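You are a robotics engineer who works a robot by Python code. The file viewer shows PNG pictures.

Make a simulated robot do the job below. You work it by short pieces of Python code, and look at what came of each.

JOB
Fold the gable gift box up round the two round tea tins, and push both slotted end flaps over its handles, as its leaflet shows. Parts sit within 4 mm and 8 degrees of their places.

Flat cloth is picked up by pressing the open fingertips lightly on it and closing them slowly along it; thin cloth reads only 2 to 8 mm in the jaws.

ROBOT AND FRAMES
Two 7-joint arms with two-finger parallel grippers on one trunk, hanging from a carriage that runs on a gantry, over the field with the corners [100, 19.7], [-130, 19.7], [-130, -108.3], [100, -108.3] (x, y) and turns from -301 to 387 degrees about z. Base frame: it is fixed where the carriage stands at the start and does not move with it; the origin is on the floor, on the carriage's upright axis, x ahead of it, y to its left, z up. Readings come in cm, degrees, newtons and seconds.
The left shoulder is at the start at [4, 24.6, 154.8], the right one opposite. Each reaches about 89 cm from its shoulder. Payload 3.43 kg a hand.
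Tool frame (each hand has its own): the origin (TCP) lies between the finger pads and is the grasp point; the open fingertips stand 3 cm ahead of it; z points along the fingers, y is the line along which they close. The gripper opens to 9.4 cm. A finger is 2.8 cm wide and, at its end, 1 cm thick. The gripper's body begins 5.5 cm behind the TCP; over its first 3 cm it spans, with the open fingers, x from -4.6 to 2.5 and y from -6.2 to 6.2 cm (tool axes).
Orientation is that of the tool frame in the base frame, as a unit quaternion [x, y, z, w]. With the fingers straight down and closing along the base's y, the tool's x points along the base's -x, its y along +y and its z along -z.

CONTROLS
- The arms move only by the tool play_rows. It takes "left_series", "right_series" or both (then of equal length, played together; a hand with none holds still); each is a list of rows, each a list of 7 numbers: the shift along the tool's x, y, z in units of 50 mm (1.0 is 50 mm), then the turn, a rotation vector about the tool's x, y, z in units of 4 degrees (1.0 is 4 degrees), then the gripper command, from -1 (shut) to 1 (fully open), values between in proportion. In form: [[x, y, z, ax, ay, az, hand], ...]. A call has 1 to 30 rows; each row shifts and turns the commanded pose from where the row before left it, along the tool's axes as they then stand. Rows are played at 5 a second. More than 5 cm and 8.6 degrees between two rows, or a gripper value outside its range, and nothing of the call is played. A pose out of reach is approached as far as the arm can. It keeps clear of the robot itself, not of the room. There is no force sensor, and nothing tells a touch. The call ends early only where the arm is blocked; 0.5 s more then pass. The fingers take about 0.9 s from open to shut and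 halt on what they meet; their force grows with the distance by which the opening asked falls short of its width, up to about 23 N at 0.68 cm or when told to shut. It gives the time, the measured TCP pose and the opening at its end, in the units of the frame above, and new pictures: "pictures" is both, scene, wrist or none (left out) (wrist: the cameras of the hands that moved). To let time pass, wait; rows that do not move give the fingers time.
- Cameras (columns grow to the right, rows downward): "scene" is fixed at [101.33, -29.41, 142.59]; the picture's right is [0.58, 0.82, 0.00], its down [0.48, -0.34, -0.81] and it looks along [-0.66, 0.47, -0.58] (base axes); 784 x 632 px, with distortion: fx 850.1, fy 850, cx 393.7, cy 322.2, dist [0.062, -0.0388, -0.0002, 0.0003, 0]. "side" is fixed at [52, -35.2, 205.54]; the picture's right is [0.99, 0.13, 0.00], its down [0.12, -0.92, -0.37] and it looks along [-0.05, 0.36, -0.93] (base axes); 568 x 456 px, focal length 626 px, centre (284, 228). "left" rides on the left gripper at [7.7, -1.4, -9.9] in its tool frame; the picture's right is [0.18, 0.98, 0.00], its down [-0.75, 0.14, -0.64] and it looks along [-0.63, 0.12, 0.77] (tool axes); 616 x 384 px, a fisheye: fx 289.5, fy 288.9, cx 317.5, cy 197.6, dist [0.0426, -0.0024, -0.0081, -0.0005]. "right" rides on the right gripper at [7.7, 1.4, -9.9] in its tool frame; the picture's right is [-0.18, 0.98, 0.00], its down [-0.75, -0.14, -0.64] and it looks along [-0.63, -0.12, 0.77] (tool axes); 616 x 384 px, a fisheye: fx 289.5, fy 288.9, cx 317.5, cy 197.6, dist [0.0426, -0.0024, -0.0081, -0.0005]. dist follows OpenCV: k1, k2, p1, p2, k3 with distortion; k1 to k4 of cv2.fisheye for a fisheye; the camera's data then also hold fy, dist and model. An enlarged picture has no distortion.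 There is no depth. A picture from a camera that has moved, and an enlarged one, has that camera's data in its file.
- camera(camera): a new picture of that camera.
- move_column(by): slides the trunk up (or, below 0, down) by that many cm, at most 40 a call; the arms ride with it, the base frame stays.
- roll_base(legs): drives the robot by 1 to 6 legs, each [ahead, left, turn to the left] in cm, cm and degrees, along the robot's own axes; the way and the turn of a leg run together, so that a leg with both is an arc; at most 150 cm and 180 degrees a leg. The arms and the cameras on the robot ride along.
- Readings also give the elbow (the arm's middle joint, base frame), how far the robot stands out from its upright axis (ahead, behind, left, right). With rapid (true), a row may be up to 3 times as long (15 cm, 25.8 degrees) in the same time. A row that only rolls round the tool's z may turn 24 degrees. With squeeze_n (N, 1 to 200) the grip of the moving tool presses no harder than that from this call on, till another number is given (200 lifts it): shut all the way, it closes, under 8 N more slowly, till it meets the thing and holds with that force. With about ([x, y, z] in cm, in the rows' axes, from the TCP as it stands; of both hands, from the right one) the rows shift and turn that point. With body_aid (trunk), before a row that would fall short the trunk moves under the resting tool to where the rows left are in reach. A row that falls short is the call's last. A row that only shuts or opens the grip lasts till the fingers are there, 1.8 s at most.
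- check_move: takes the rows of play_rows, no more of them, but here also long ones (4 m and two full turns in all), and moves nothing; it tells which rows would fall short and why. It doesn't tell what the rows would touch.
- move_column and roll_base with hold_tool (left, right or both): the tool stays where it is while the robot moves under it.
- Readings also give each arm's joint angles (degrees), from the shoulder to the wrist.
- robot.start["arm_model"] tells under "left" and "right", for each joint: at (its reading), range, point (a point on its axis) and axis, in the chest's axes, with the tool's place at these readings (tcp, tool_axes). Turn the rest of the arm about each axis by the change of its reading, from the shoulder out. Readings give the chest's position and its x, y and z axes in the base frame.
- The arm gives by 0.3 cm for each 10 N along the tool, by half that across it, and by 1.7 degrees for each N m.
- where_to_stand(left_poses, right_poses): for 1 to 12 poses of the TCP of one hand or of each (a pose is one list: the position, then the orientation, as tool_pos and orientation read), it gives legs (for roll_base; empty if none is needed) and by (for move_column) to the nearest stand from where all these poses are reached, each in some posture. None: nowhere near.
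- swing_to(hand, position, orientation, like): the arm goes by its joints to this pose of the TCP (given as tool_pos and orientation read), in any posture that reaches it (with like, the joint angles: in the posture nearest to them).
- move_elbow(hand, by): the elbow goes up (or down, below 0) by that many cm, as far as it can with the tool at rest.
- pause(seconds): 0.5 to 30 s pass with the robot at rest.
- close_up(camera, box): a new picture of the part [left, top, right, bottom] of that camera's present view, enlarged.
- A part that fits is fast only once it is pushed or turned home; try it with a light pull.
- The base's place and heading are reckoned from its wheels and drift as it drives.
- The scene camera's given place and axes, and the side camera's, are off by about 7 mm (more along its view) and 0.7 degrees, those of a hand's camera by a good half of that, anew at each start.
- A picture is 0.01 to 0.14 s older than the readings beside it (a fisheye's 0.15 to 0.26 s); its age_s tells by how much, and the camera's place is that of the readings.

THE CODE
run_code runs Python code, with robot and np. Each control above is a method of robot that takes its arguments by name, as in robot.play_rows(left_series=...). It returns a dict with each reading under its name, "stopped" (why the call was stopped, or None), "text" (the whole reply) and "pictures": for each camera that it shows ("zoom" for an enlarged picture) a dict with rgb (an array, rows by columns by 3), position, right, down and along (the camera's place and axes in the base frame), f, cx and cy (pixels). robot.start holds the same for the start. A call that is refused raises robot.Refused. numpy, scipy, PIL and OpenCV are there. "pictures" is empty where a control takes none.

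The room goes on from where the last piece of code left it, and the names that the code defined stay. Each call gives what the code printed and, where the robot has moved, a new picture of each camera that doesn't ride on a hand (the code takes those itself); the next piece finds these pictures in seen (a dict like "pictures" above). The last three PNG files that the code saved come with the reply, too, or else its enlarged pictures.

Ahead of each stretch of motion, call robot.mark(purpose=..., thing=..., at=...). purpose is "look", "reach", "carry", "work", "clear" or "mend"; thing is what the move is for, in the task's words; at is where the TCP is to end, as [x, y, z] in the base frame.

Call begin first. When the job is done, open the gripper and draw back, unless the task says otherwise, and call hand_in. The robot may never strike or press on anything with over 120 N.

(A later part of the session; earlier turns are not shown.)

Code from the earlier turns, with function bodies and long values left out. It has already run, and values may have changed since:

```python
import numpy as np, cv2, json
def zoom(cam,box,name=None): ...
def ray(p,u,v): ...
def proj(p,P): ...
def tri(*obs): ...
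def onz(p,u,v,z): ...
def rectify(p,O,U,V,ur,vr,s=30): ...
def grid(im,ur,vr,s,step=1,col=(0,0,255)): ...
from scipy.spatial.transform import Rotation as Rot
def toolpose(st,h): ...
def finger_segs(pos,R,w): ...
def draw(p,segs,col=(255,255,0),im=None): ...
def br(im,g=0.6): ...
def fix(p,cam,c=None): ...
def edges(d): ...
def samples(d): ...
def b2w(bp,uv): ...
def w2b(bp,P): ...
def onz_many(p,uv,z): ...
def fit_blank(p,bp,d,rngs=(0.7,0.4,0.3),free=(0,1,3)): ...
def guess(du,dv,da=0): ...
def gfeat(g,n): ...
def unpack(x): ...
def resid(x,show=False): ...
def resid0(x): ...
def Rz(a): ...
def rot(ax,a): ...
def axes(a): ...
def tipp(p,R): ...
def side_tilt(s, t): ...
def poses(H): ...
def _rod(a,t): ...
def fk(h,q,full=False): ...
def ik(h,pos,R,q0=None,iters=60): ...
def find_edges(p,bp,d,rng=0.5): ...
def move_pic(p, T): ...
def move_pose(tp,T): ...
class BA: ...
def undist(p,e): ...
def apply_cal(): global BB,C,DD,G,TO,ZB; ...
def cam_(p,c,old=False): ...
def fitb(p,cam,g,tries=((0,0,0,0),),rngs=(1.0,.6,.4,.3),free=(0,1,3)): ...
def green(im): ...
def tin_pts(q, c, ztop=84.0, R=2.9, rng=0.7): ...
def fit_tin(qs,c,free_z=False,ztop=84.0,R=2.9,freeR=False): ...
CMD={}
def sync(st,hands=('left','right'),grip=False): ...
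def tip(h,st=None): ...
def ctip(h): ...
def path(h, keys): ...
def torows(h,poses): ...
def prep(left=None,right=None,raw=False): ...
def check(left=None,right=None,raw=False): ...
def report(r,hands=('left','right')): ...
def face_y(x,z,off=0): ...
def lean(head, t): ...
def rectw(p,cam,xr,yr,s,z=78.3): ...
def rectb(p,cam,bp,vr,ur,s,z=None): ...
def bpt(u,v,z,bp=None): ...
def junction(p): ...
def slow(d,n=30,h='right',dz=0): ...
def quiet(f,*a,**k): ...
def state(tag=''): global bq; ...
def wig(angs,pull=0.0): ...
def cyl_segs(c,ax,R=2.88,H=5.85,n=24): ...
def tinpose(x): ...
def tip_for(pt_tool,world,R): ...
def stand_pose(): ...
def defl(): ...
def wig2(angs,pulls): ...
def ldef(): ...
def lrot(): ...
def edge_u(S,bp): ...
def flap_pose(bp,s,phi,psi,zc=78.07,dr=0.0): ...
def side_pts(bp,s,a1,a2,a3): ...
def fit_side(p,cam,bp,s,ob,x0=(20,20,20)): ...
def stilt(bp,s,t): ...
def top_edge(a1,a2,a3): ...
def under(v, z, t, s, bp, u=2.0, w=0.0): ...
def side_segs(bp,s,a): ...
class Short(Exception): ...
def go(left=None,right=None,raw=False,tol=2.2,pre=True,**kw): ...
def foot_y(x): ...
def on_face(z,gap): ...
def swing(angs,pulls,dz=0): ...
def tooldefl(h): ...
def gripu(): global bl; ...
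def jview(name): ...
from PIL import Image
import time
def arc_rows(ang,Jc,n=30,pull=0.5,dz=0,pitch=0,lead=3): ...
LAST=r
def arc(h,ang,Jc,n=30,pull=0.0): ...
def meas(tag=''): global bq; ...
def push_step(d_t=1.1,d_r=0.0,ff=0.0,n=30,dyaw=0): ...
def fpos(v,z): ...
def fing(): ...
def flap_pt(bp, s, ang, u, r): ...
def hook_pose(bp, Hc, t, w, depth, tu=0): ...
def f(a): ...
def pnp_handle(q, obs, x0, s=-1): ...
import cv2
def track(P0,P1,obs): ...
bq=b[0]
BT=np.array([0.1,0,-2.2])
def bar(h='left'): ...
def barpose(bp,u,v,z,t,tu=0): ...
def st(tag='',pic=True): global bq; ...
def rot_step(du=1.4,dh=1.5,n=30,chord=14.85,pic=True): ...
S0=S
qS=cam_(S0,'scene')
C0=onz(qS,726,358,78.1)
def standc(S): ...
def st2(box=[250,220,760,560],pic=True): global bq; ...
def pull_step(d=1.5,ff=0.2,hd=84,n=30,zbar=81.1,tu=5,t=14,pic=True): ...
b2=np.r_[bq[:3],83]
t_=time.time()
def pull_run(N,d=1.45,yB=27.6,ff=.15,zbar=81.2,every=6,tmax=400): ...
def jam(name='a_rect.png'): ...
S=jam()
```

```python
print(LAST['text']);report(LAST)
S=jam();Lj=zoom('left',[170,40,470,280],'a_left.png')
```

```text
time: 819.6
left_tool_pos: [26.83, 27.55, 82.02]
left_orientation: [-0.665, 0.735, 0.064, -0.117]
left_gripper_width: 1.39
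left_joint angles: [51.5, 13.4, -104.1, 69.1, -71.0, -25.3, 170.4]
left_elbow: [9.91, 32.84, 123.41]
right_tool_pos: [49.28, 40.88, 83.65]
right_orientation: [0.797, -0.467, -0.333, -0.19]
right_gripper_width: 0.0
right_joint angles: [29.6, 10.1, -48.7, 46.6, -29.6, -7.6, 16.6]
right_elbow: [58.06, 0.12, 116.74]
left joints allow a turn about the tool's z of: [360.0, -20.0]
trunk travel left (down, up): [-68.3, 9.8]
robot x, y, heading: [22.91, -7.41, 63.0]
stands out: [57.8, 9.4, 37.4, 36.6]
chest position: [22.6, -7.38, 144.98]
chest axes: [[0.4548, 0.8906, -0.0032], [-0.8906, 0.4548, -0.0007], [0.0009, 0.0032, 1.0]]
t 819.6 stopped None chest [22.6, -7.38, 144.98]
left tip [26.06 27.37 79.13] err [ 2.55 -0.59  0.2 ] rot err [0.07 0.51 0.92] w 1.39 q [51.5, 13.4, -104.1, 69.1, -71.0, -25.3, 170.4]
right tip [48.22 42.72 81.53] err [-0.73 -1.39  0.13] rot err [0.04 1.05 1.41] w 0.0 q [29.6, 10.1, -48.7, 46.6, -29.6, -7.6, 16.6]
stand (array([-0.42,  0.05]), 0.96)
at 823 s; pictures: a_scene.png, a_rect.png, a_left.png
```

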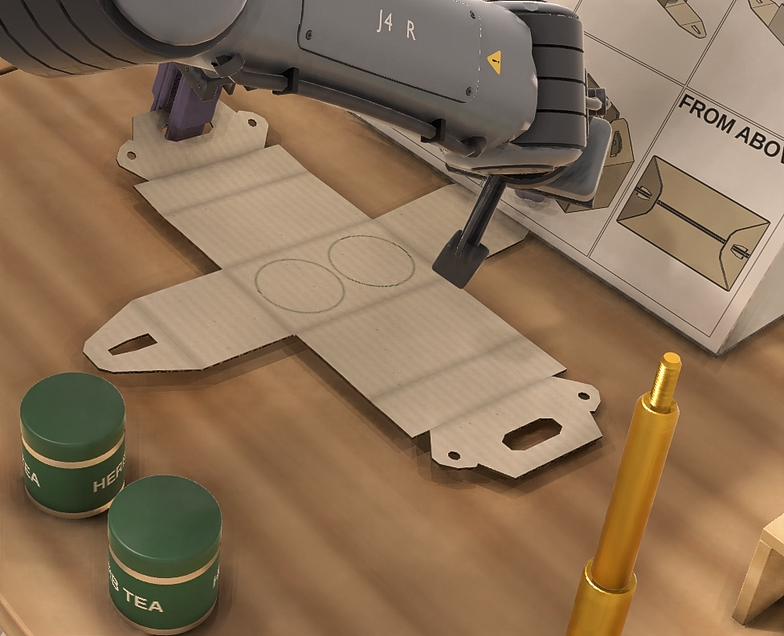

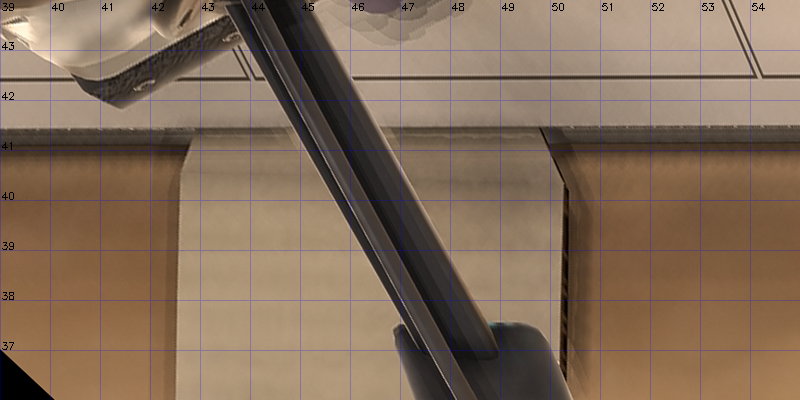

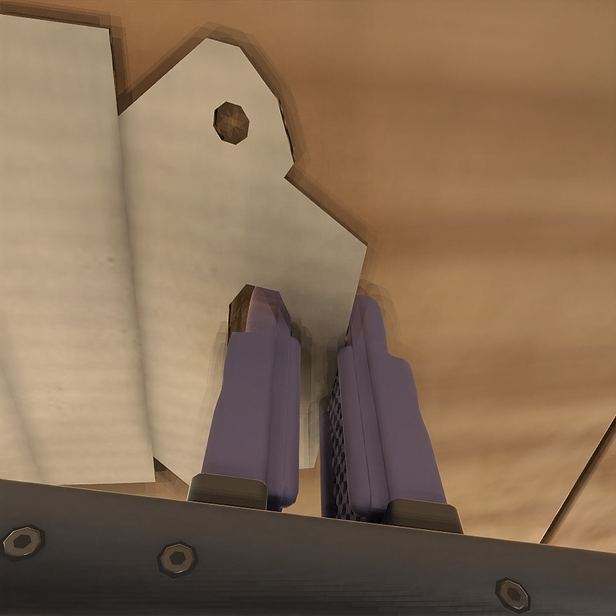

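```python
sync(LAST,['left']);CMD['left']=(CMD['left'][0],CMD['left'][1],0.4)
def rerr(h='left'): return np.degrees(Rot.from_matrix(toolpose(LAST,h)[1]@CMD[h][1].T).as_rotvec())
def pull2(N,d=1.45,yB=27.5,T=8,zbar=81.1,every=1,tmax=420,n=4):
    global LAST
    t_=time.time();r0=tip('right')
    for k in range(N):
        e=ctip('left')-tip('left');dirn=np.array([-.83,-.558,0]);B=bar()
        my=np.clip(yB-B[1],-.3,.3)*.7;dd=np.clip(d-e@dirn,-.5,1.3)
        mv=np.array([dd/dirn[0],0,0])+my*np.array([-.67,1,0]);mv[2]=np.clip(zbar-B[2],-.3,.3)*.5
        p,R,w=CMD['left'];nn=n if abs(dd)<.7 else 10
        quiet(go,left=[(p+mv*(i+1)/nn,R,w) for i in range(nn)],raw=True,tol=2.6,pre=(k%6==0))
        e1=ctip('left')-tip('left');re1=rerr()
        LAST=robot.pause(seconds=T)
        e=ctip('left')-tip('left');w_=LAST['left_gripper_width']
        if k%every==every-1 or k==N-1: print('t',LAST['time'],'bar',bar(),'defl',round(e1@dirn,2),e,'rot',rerr(),'ch',LAST['chest position'][:2],'w',w_,'R',(ctip('right')-tip('right'))[:2])
        if not(1.1<w_<2.3) or e@dirn<.25 or np.linalg.norm(tip('right')-r0)>1.2 or time.time()-t_>tmax:
            print('break',k,LAST['time'],bar(),e,w_,tip('right'));break
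    print('wall',round(time.time()-t_))
pull2(8,d=1.4);S=jam()
```

```text
t 834.8 bar [25.75 28.   81.26] defl 0.96 [-0.77 -0.55 -0.08] rot [ 0.54 -0.61 -0.04] ch [22.79, -7.17] w 1.32 R [0.67 1.32]
t 843.9 bar [25.36 27.88 80.98] defl 1.24 [-0.79 -0.65  0.12] rot [ 0.71 -0.77  0.1 ] ch [22.82, -7.15] w 1.32 R [0.68 1.31]
t 852.9 bar [25.27 27.85 81.34] defl 1.52 [-1.03 -0.84 -0.18] rot [ 0.96 -1.02  0.24] ch [22.86, -7.25] w 1.33 R [0.69 1.31]
t 861.9 bar [25.31 27.65 81.18] defl 1.44 [-1.02 -0.84 -0.14] rot [ 0.82 -1.01  0.42] ch [22.85, -7.25] w 1.36 R [0.71 1.31]
t 871.1 bar [25.26 27.48 81.03] defl 1.35 [-1.   -0.78 -0.03] rot [ 0.89 -0.93  0.25] ch [22.85, -7.25] w 1.37 R [0.72 1.31]
t 880.2 bar [25.09 27.43 81.1 ] defl 1.28 [-1.   -0.72 -0.06] rot [ 0.89 -0.93  0.25] ch [22.85, -7.25] w 1.37 R [0.73 1.31]
t 889.5 bar [24.88 27.55 81.06] defl 1.41 [-1.03 -0.79 -0.02] rot [ 0.98 -1.01  0.4 ] ch [22.86, -7.25] w 1.36 R [0.84 1.42]
t 898.4 bar [24.82 27.53 80.99] defl 1.39 [-1.07 -0.8   0.07] rot [ 0.9  -1.09  0.41] ch [22.85, -7.25] w 1.36 R [0.85 1.42]
wall 79
stand (array([-0.5 , -0.05]), 0.96)
at 899 s; pictures: scene, side, a_scene.png, a_rect.png
```

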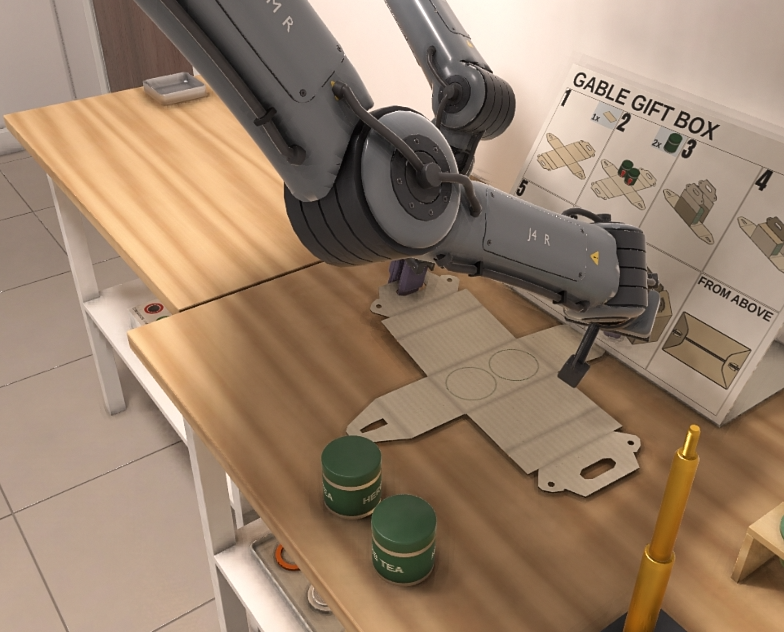

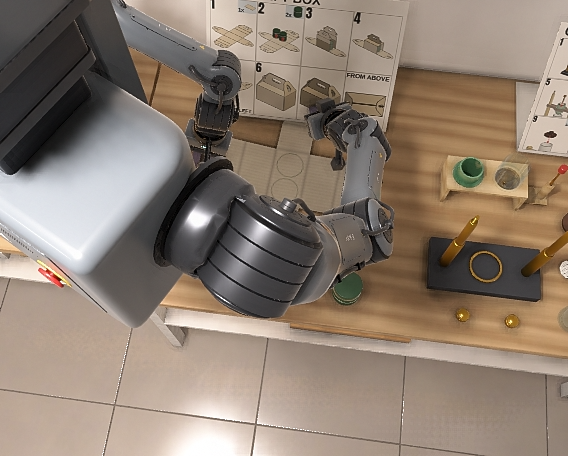

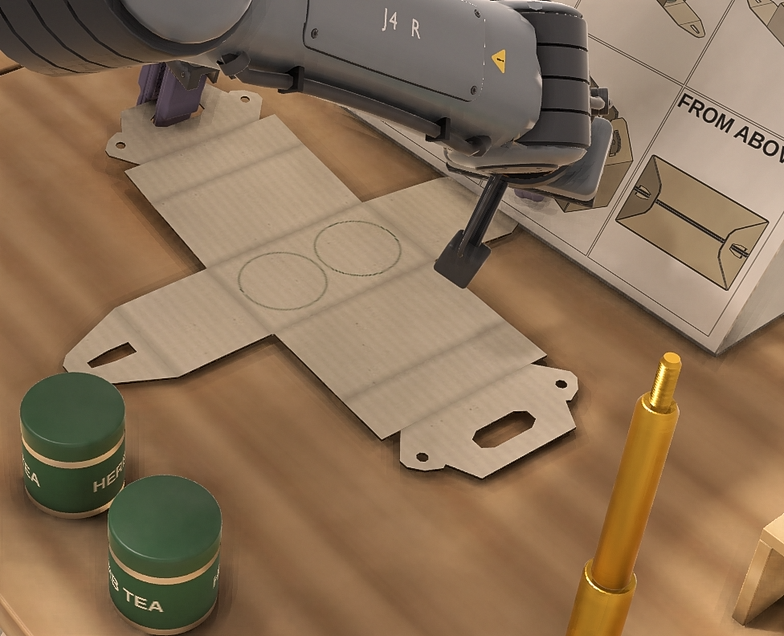

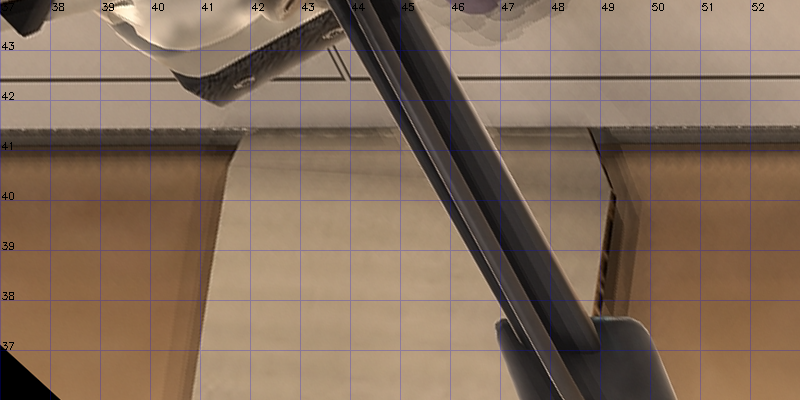

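```python
def pull3(N,d=1.7,yB=27.5,T=8,zbar=81.1,every=1,tmax=420,n=4,yaw=None,wmax=2.3):
    global LAST
    t_=time.time();r0=tip('right')
    for k in range(N):
        e=ctip('left')-tip('left');B=bar();dy=(yB-42.5)/25.0;dirn=np.array([-np.sqrt(1-dy**2),dy,0])
        my=np.clip(yB-B[1],-.7,.7)*.7;dd=np.clip(d-e@dirn,-.5,.45)
        mv=np.array([dd/dirn[0],0,0])+my*np.array([-dirn[1]/dirn[0],1,0]);mv[2]=np.clip(zbar-B[2],-.3,.3)*.5
        p,R,w=CMD['left'];nn=n if abs(my)<.25 else 12
        y0=np.degrees(np.arctan2(-R[1,0],-R[0,0]));dyaw=0 if yaw is None else np.clip(yaw-y0,-2,2)
        quiet(go,left=[(p+mv*(i+1)/nn,Rz(dyaw*(i+1)/nn)@R,w) for i in range(nn)],raw=True,tol=2.8,pre=(k%6==0))
        e1=ctip('left')-tip('left');w1=LAST['left_gripper_width']
        if w1<wmax: LAST=robot.pause(seconds=T)
        e=ctip('left')-tip('left');w_=LAST['left_gripper_width']
        if k%every==every-1 or k==N-1: print('t',LAST['time'],'bar',bar(),'defl',round(e1@dirn,2),e,'rot',rerr(),'ch',LAST['chest position'][:2],'w',w1,w_,'R',(ctip('right')-tip('right'))[:2])
        if not(1.1<w_<wmax) or e@dirn<.25 or np.linalg.norm(tip('right')-r0)>1.0 or time.time()-t_>tmax:
            print('break',k,LAST['time'],bar(),e,w_,tip('right'));break
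    print('wall',round(time.time()-t_))
pull3(8,d=1.8,yB=25.8,yaw=89,T=6,wmax=1.8);S=jam()
```

```text
t 909.6 bar [24.88 27.28 81.31] defl 1.7 [-1.29 -1.06 -0.2 ] rot [ 1.15 -1.17  0.27] ch [22.76, -7.15] w 1.28 1.29 R [0.87 1.42]
t 918.4 bar [25.15 26.64 81.  ] defl 1.65 [-1.3  -0.91  0.01] rot [ 0.83 -1.32  0.04] ch [22.73, -7.26] w 1.27 1.28 R [0.88 1.42]
t 927.1 bar [25.09 26.18 81.03] defl 1.74 [-1.1  -0.95  0.03] rot [ 1.13 -1.38  0.4 ] ch [22.79, -7.06] w 1.33 1.34 R [0.84 1.31]
t 935.6 bar [25.05 26.11 81.18] defl 1.85 [-1.29 -1.15 -0.09] rot [ 1.25 -1.13  0.71] ch [22.78, -7.17] w 1.34 1.34 R [0.85 1.31]
t 942.6 bar [25.14 25.85 81.16] defl 1.78 [-1.29 -1.09 -0.11] rot [ 1.09 -1.13  0.73] ch [22.76, -7.18] w 1.34 1.38 R [0.89 1.31]
t 949.4 bar [24.96 25.8  81.15] defl 1.78 [-1.22 -1.09 -0.13] rot [ 1.26 -0.96  0.78] ch [22.76, -7.17] w 1.39 1.37 R [0.9  1.31]
t 956.4 bar [24.78 25.73 81.14] defl 1.72 [-1.26 -1.01 -0.14] rot [ 1.1  -0.95  0.8 ] ch [22.76, -7.18] w 1.36 1.36 R [1.04 1.35]
t 963.3 bar [24.56 25.89 81.12] defl 1.78 [-1.35 -1.13 -0.14] rot [ 1.25 -1.13  0.71] ch [22.77, -7.17] w 1.36 1.33 R [1.06 1.35]
wall 71
stand (array([-0.69, -0.  ]), 0.97)
at 964 s; pictures: scene, side, a_scene.png, a_rect.png
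```

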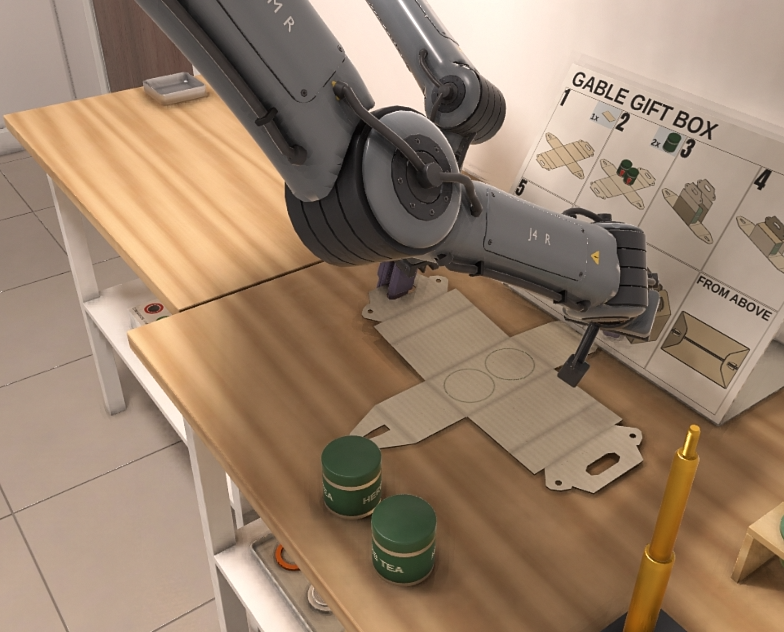

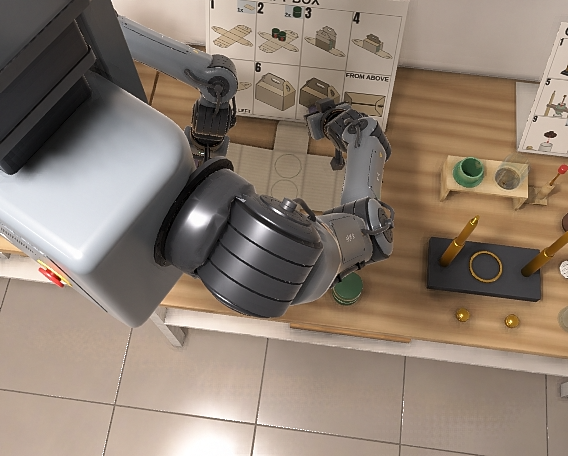

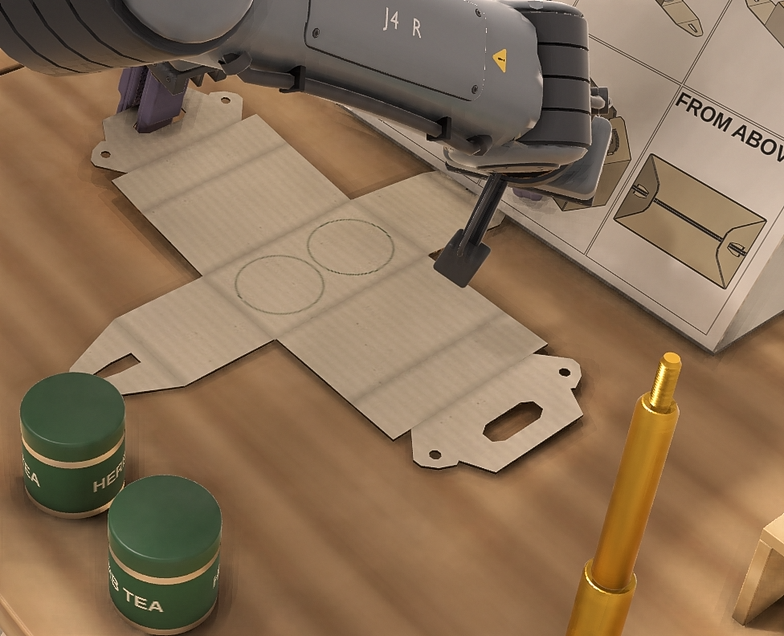

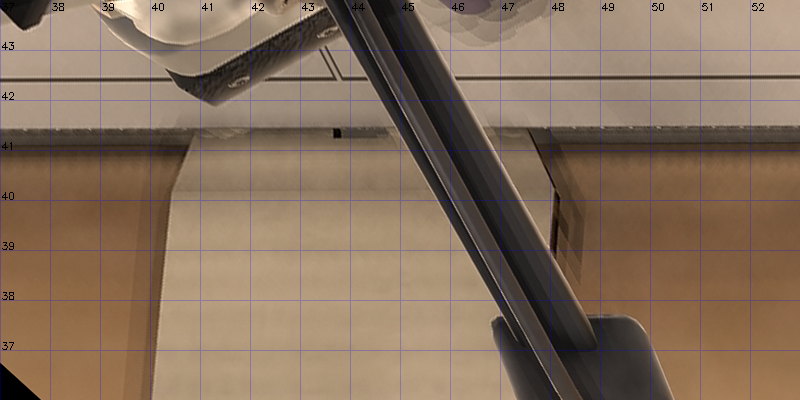

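```python
p,R,w=CMD['left'];e=ctip('left')-tip('left');dirn=np.array([-.75,-.66,0]);B0=bar()
quiet(go,left=[(p-dirn*2.1*(i+1)/6,R,w) for i in range(6)],raw=True)
drift=ctip('left')-tip('left');print('moved',bar()-B0,'resid',drift,rerr(),LAST['chest position'],LAST['left_gripper_width'],ctip('right')-tip('right'))
sync(LAST,['left']);CMD['left']=(CMD['left'][0],CMD['left'][1],0.4);p,R,w=CMD['left']
tg=(B0-bar())*[1,1,0]+dirn*1.5
quiet(go,left=[(p+tg*(i+1)/8,R,w) for i in range(8)],raw=True,tol=2.8)
print(bar(),ctip('left')-tip('left'),rerr(),LAST['chest position'],LAST['left_gripper_width'],ctip('right')-tip('right'))
```

```text
moved [ 0.14  0.35 -0.41] resid [ 0.14 -0.05  0.26] [-0.03  0.25  0.07] [22.51, -7.3, 144.98] 1.32 [ 1.07  1.36 -0.08]
[24.56 25.84 81.03] [-1.16 -0.98 -0.31] [ 1.21 -1.14  0.63] [22.67, -7.18, 144.93] 1.32 [ 1.05  1.36 -0.08]
at 969 s; pictures: scene, side
```

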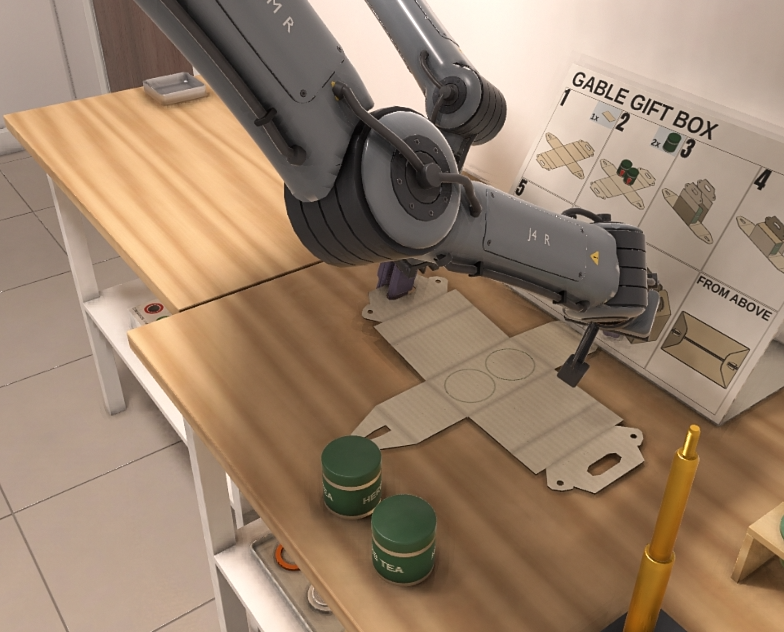

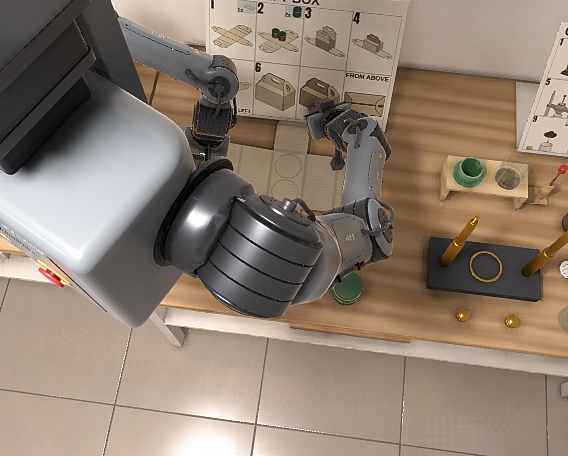

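```python
pull3(14,d=2.05,yB=25.4,yaw=89,T=6,wmax=1.8,every=2);S=jam()
```

```text
t 986.5 bar [24.36 25.55 81.06] defl 2.03 [-1.34 -1.25 -0.34] rot [ 1.55 -1.46  0.86] ch [22.7, -7.16] w 1.38 1.37 R [1.08 1.36]
t 1000.4 bar [24.18 25.39 81.01] defl 2.04 [-1.4  -1.26 -0.24] rot [ 1.55 -1.46  0.86] ch [22.69, -7.16] w 1.38 1.38 R [1.08 1.4 ]
t 1014.5 bar [23.66 25.44 81.11] defl 2.09 [-1.46 -1.22 -0.36] rot [ 1.39 -1.46  0.88] ch [22.69, -7.16] w 1.37 1.38 R [1.11 1.39]
t 1028.3 bar [23.5  25.35 80.98] defl 1.96 [-1.51 -1.16 -0.21] rot [ 1.47 -1.54  0.87] ch [22.68, -7.17] w 1.36 1.36 R [1.06 1.33]
t 1042.2 bar [23.21 25.33 81.12] defl 1.91 [-1.43 -1.17 -0.3 ] rot [ 1.47 -1.38  0.86] ch [22.67, -7.17] w 1.37 1.37 R [1.08 1.33]
t 1056.1 bar [22.81 25.43 81.1 ] defl 2.03 [-1.51 -1.25 -0.36] rot [ 1.47 -1.54  0.87] ch [22.68, -7.16] w 1.35 1.35 R [1.24 1.44]
t 1070.2 bar [22.41 25.35 81.  ] defl 1.92 [-1.38 -1.19 -0.23] rot [ 1.39 -1.46  0.88] ch [22.67, -7.17] w 1.34 1.35 R [1.26 1.44]
wall 116
stand (array([-0.92, -0.  ]), 0.98)
at 1071 s; pictures: scene, side, a_scene.png, a_rect.png
```

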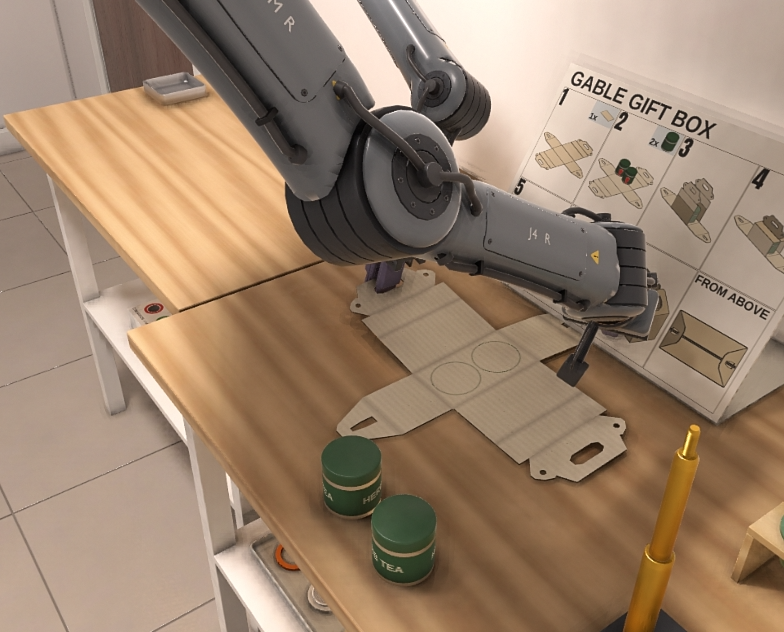

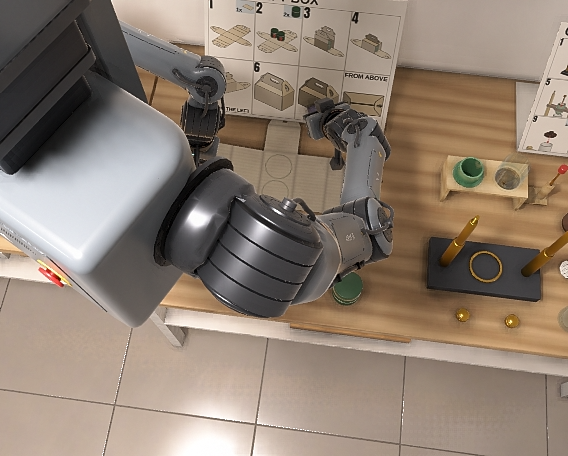

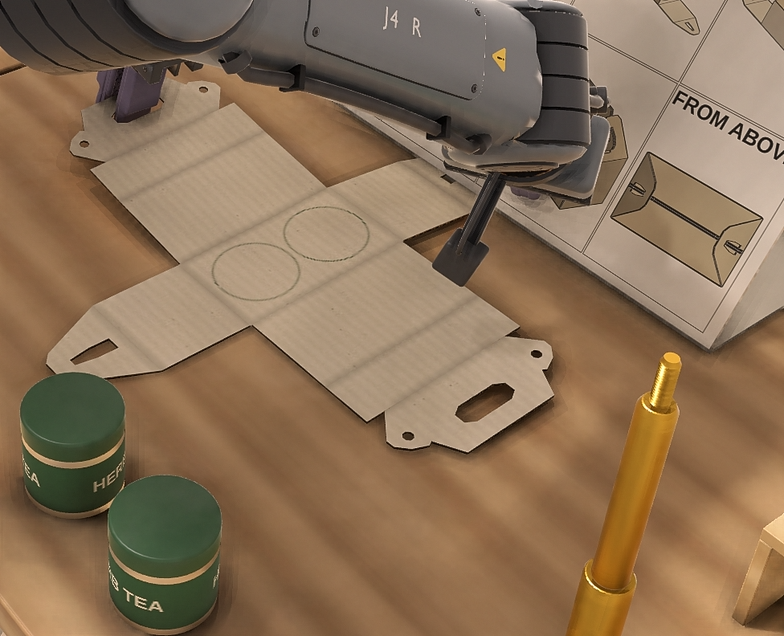

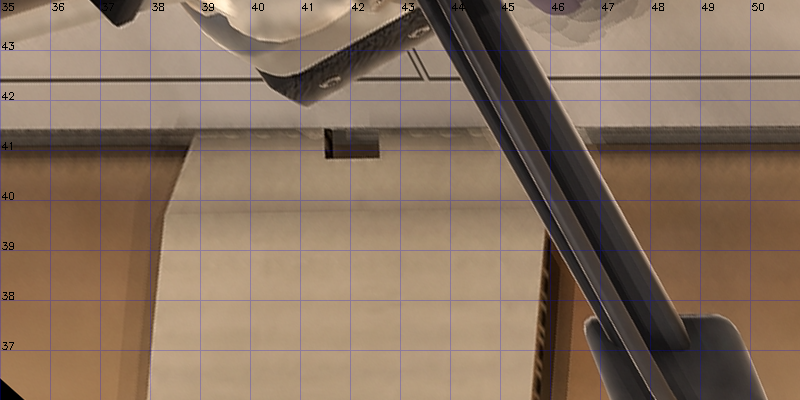

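```python
pull3(36,d=2.1,yB=25.4,yaw=88,T=7,wmax=1.8,every=6);S=jam()
Lj=zoom('left',[170,40,470,280],'a_left.png')
```

```text
t 1120.7 bar [21.45 25.46 81.15] defl 2.1 [-1.55 -1.36 -0.31] rot [ 1.39 -1.52  0.73] ch [22.68, -7.16] w 1.39 1.38 R [1.18 1.37]
t 1168.7 bar [20.33 25.32 81.09] defl 2.06 [-1.34 -1.26 -0.24] rot [ 1.49 -1.6   0.89] ch [22.67, -7.16] w 1.39 1.4 R [1.21 1.37]
t 1216.8 bar [19.41 25.53 81.03] defl 2.14 [-1.63 -1.36 -0.27] rot [ 1.49 -1.6   0.89] ch [22.67, -7.16] w 1.37 1.39 R [1.31 1.43]
t 1264.8 bar [18.48 25.39 81.03] defl 2.08 [-1.49 -1.3  -0.15] rot [ 1.33 -1.59  0.91] ch [22.66, -7.17] w 1.38 1.38 R [1.32 1.44]
t 1312.9 bar [17.52 25.43 81.01] defl 2.08 [-1.55 -1.27 -0.15] rot [ 1.39 -1.52  0.73] ch [22.66, -7.17] w 1.39 1.39 R [1.31 1.44]
t 1360.9 bar [16.62 25.39 81.07] defl 2.16 [-1.5  -1.29 -0.18] rot [ 1.41 -1.51  0.89] ch [22.66, -7.17] w 1.38 1.39 R [1.31 1.45]
wall 346
stand (array([-1.39, -0.  ]), 0.96)
at 1362 s; pictures: scene, side, a_scene.png, a_rect.png, a_left.png
```

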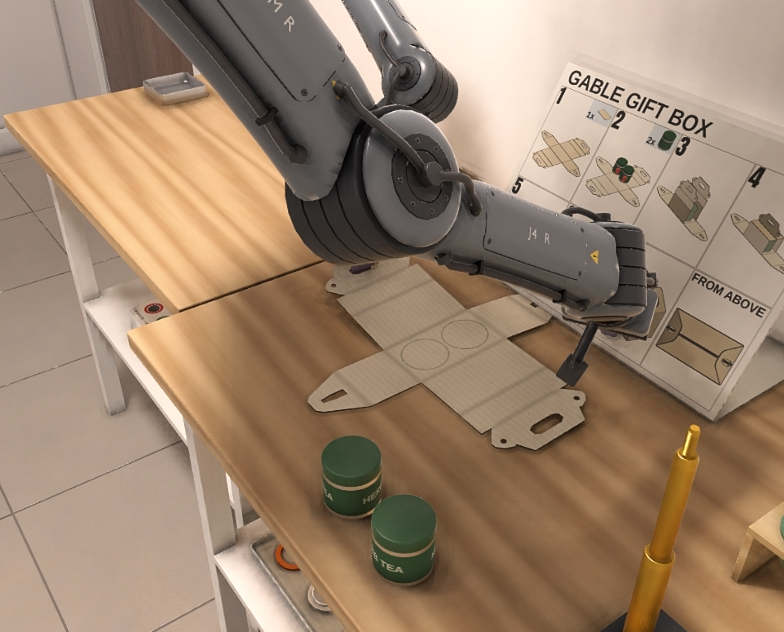

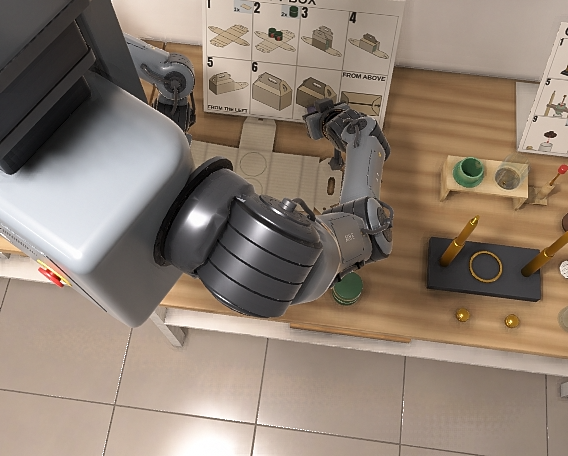

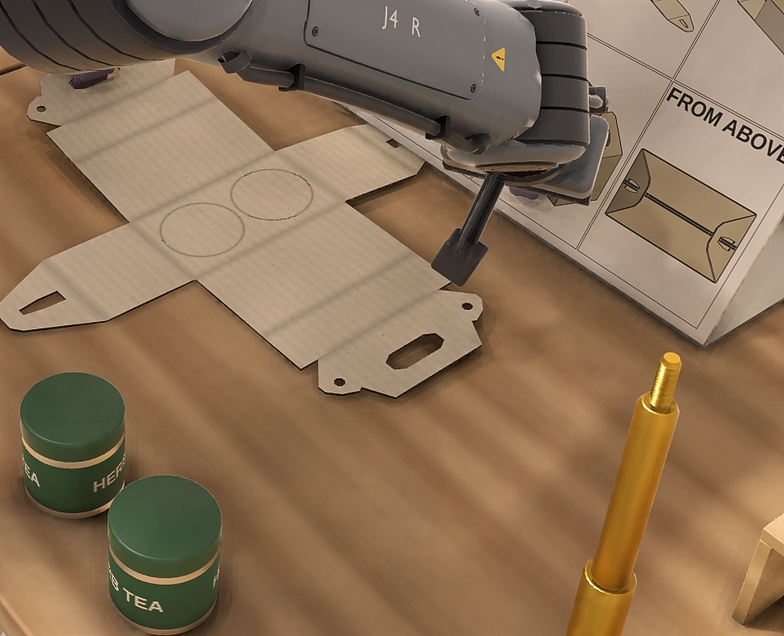

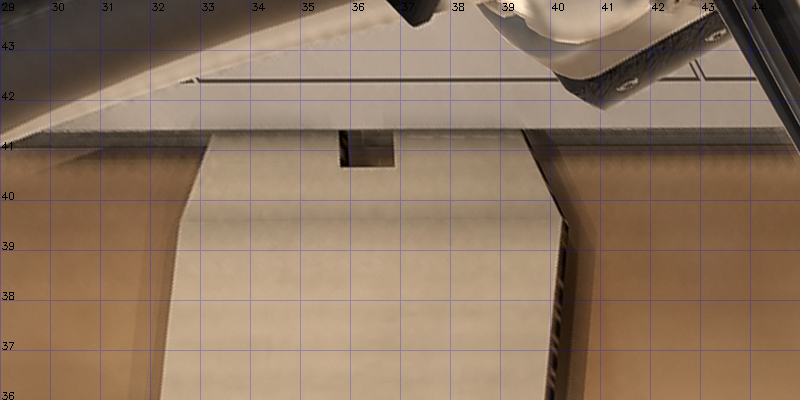

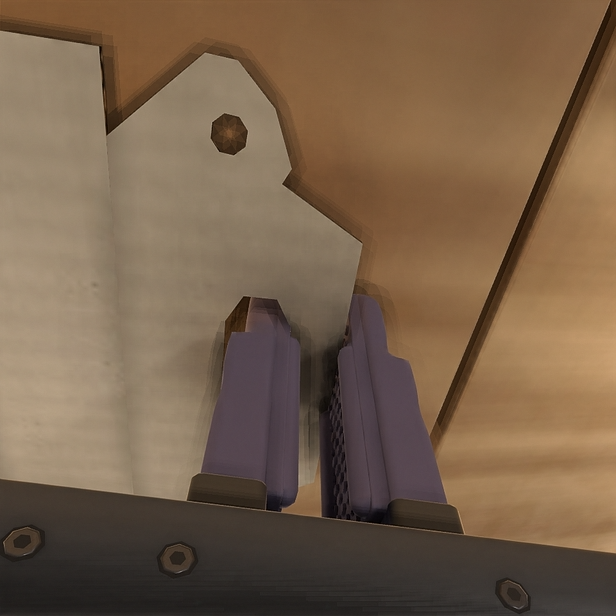

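```python
q=cam_(Lj,'left');qs=cam_(seen['scene'],'scene')
print('wrist seam near',[onz(q,*p_,78).round(1) for p_ in((608,0),(434,428))],'far',[onz(q,*p_,78).round(1) for p_ in((616,20),(440,455))])
Z=zoom('scene',[150,240,330,340],'a_seam.png');qz=cam_(Z,'scene')
g=cv2.cvtColor(Z['rgb'],cv2.COLOR_RGB2GRAY)
for c in (200,400,600):
    r_=g[:,c].astype(float);r_[:100]=255;i=int(np.argmin(r_));lo=i;hi=i
    while r_[lo]<r_[i]+35: lo-=1
    while r_[hi]<r_[i]+35: hi+=1
    print(c,lo,hi,onz(qz,c,lo,78).round(1),onz(qz,c,hi,78).round(1))
pull3(22,d=2.15,yB=25.2,yaw=88,T=7,wmax=1.8,every=6);S=jam()
```

```text
wrist seam near [array([ 9.8, 16.5, 78. ]), array([ 9.6, 30.7, 78. ])] far [array([ 9.3, 16.8, 78. ]), array([ 8.7, 32.3, 78. ])]
200 383 391 [ 9.6  4.3 78. ] [10.   4.1 78. ]
400 311 320 [ 9.6 11.2 78. ] [10. 11. 78.]
600 240 250 [ 9.6 18.5 78. ] [10.1 18.2 78. ]
t 1412.2 bar [15.81 25.18 81.09] defl 2.16 [-1.42 -1.38 -0.18] rot [ 1.41 -1.51  0.89] ch [22.66, -7.16] w 1.4 1.4 R [1.31 1.45]
t 1460.1 bar [14.96 25.03 81.15] defl 2.14 [-1.29 -1.21 -0.17] rot [ 1.33 -1.43  0.9 ] ch [22.65, -7.17] w 1.41 1.42 R [1.3  1.45]
t 1508.4 bar [14.26 25.2  81.07] defl 2.15 [-1.58 -1.39 -0.18] rot [ 1.24 -1.5   0.83] ch [22.66, -7.17] w 1.43 1.43 R [1.3  1.46]
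t 1540.1 bar [13.95 25.25 81.02] defl 2.14 [-1.5  -1.51 -0.09] rot [ 1.39 -1.52  0.73] ch [22.66, -7.17] w 1.38 1.38 R [1.3  1.47]
wall 213
stand (array([-1.62, -0.  ]), 0.96)
at 1541 s; pictures: scene, side, a_seam.png, a_scene.png, a_rect.png
```

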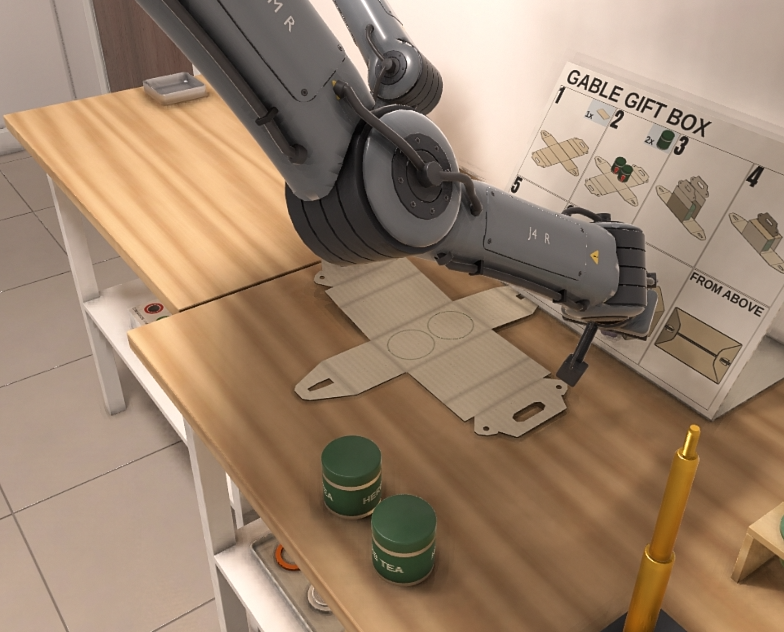

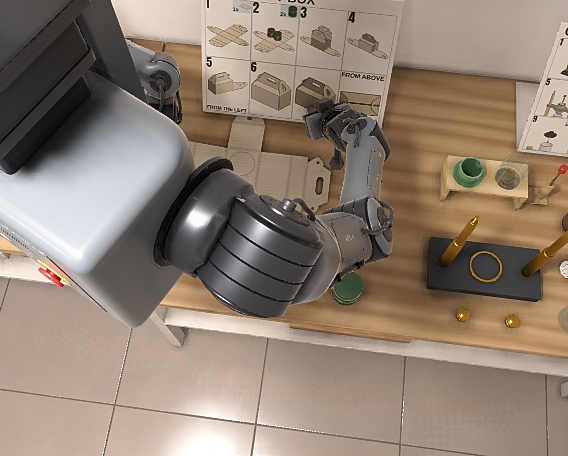

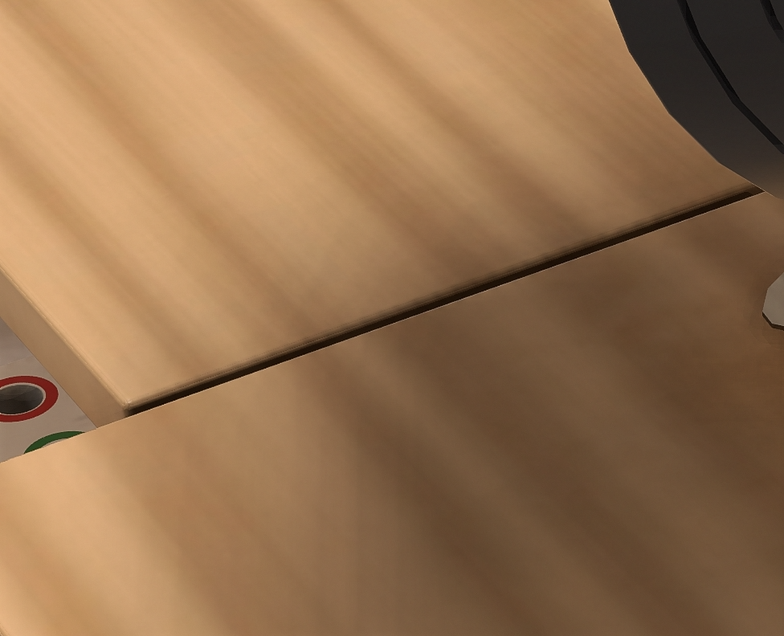

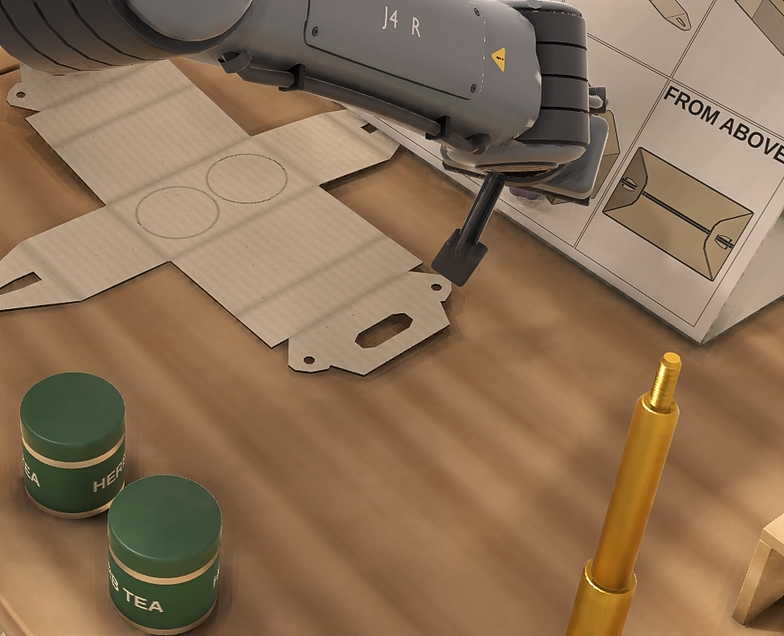

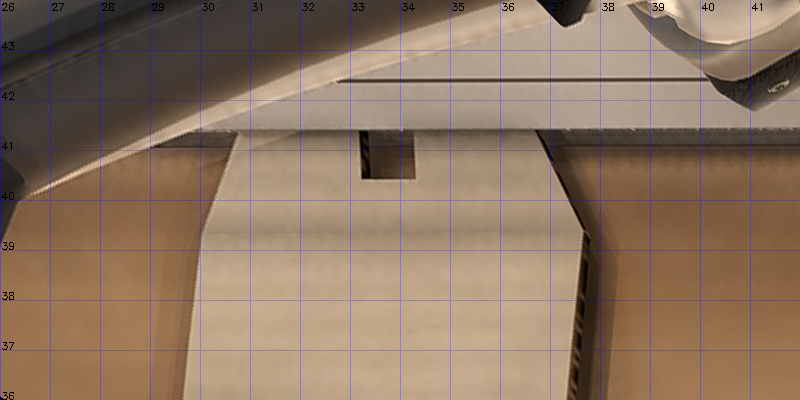

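```python
pull3(16,d=2.1,yB=28.0,yaw=80,T=7,wmax=1.8,every=2,zbar=80.9);S=jam()
```

```text
t 1561.9 bar [13.12 26.04 80.74] defl 2.15 [-1.46 -1.31  0.01] rot [ 1.39 -1.49  0.72] ch [22.66, -7.18] w 1.44 1.43 R [1.28 1.46]
t 1581.2 bar [12.44 26.97 80.92] defl 1.98 [-1.54 -1.23 -0.13] rot [ 1.23 -1.74  0.96] ch [22.66, -7.19] w 1.49 1.48 R [1.29 1.47]
t 1600.2 bar [11.71 27.71 80.72] defl 1.95 [-1.69 -1.12  0.06] rot [ 1.19 -1.9   0.81] ch [22.67, -7.19] w 1.4 1.36 R [1.25 1.52]
t 1616.2 bar [11.48 27.97 80.88] defl 2.09 [-1.77 -1.15 -0.04] rot [ 1.15 -1.91  0.49] ch [22.67, -7.21] w 1.35 1.35 R [1.25 1.52]
t 1632.0 bar [11.45 27.96 80.88] defl 2.1 [-1.77 -1.1  -0.02] rot [ 1.08 -1.98  0.66] ch [22.68, -7.2] w 1.35 1.35 R [1.26 1.53]
t 1647.8 bar [11.3  28.03 80.91] defl 2.02 [-1.68 -1.12 -0.06] rot [ 1.35 -1.76  0.62] ch [22.68, -7.2] w 1.35 1.34 R [1.26 1.53]
t 1664.0 bar [11.39 28.11 80.88] defl 2.28 [-1.92 -1.19 -0.03] rot [ 1.29 -2.09  0.47] ch [22.7, -7.2] w 1.35 1.35 R [1.26 1.53]
t 1680.0 bar [11.29 27.98 80.99] defl 2.15 [-1.76 -1.1  -0.13] rot [ 1.24 -1.99  0.64] ch [22.69, -7.2] w 1.36 1.35 R [1.25 1.53]
wall 224
stand (array([-1.85, -0.  ]), 0.95)
at 1681 s; pictures: scene, side, a_scene.png, a_rect.png
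```

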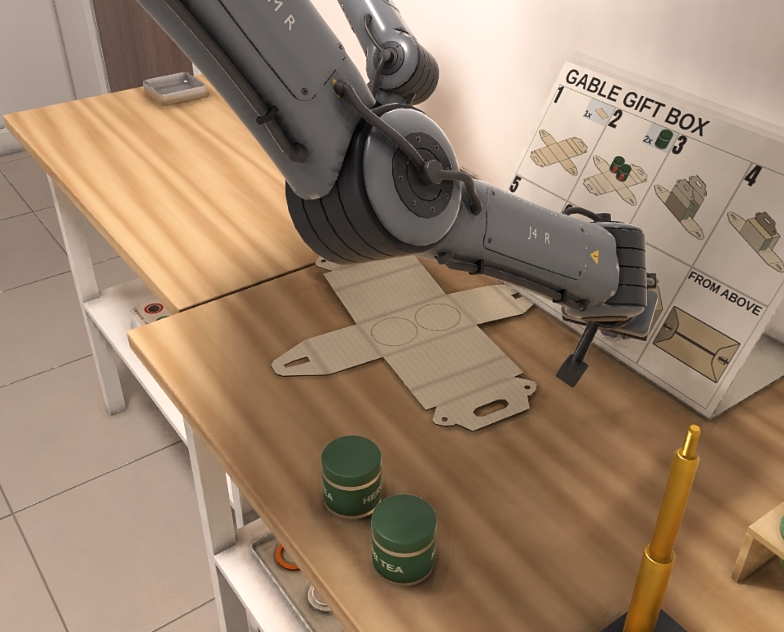

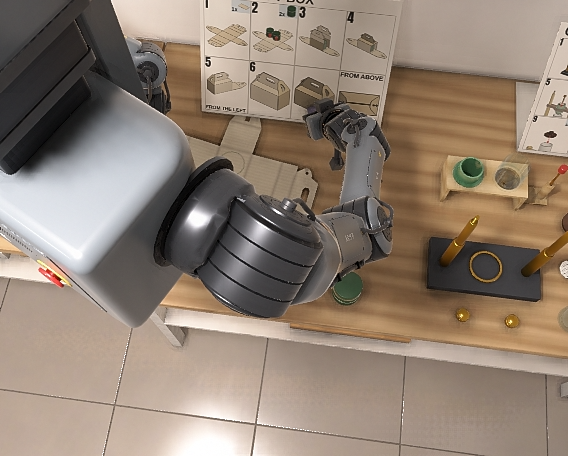

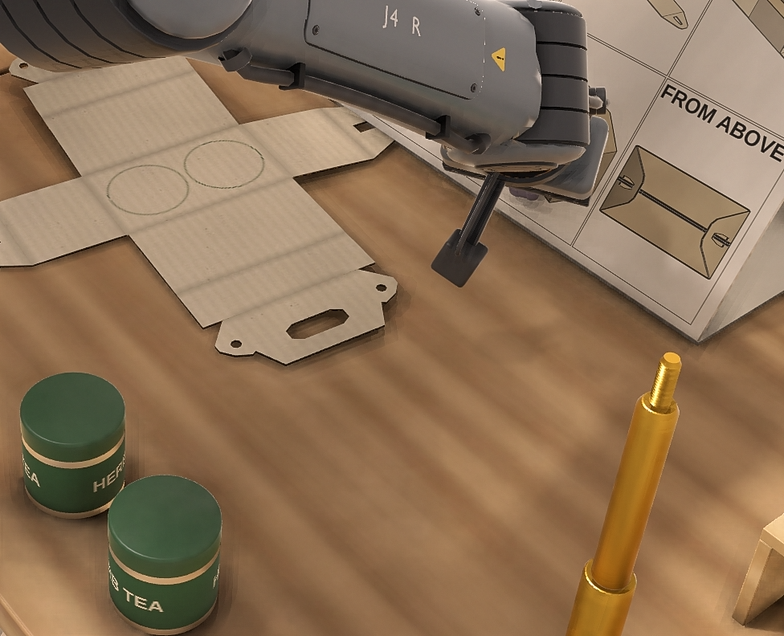

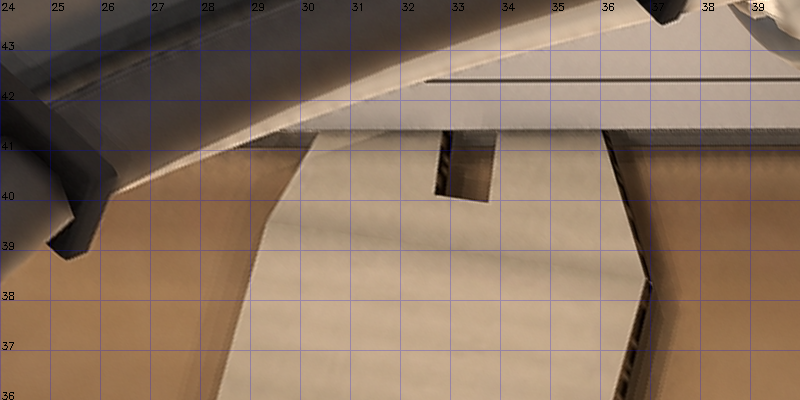

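```python
p,R,w=CMD['left'];e=ctip('left')-tip('left');B0=bar()
quiet(go,left=[(p-e*[1,1,0]*1.1*(i+1)/6,R,w) for i in range(6)],raw=True)
print('moved',bar()-B0,'resid',ctip('left')-tip('left'),rerr(),LAST['chest position'])
def depth():
    xj=bar()[0]+21;Pj=np.ravel(proj(cam_(seen['scene'],'scene'),np.array([xj,41,78.5])))
    Z=zoom('scene',[int(Pj[0]-70),int(Pj[1]-50),int(Pj[0]+70),int(Pj[1]+50)]);x0=int(xj)-8
    return grid(rectify(cam_(Z,'scene'),[0,0,78.45],[1,0,0],[0,1,0],(x0,x0+16),(37,43),50),(x0,x0+16),(37,43),50)
ims=[]
for k in range(2):
    LAST=robot.pause(seconds=15);print(LAST['time'],bar(),ctip('left')-tip('left'),rerr());ims.append(depth())
Image.fromarray(np.vstack(ims)).save('a_rect.png')
```

```text
moved [ 0.28  0.15 -0.24] resid [-0.04  0.    0.09] [ 0.01 -0.27  0.01] [22.52, -7.31, 144.97]
1699.0 [11.97 28.26 80.81] [-0.45 -0.14  0.03] [ 0.33 -0.62  0.23]
1714.2 [12.24 28.48 80.81] [-0.74 -0.36  0.03] [ 0.41 -0.86  0.39]
at 1714 s; pictures: scene, side, a_rect.png
```

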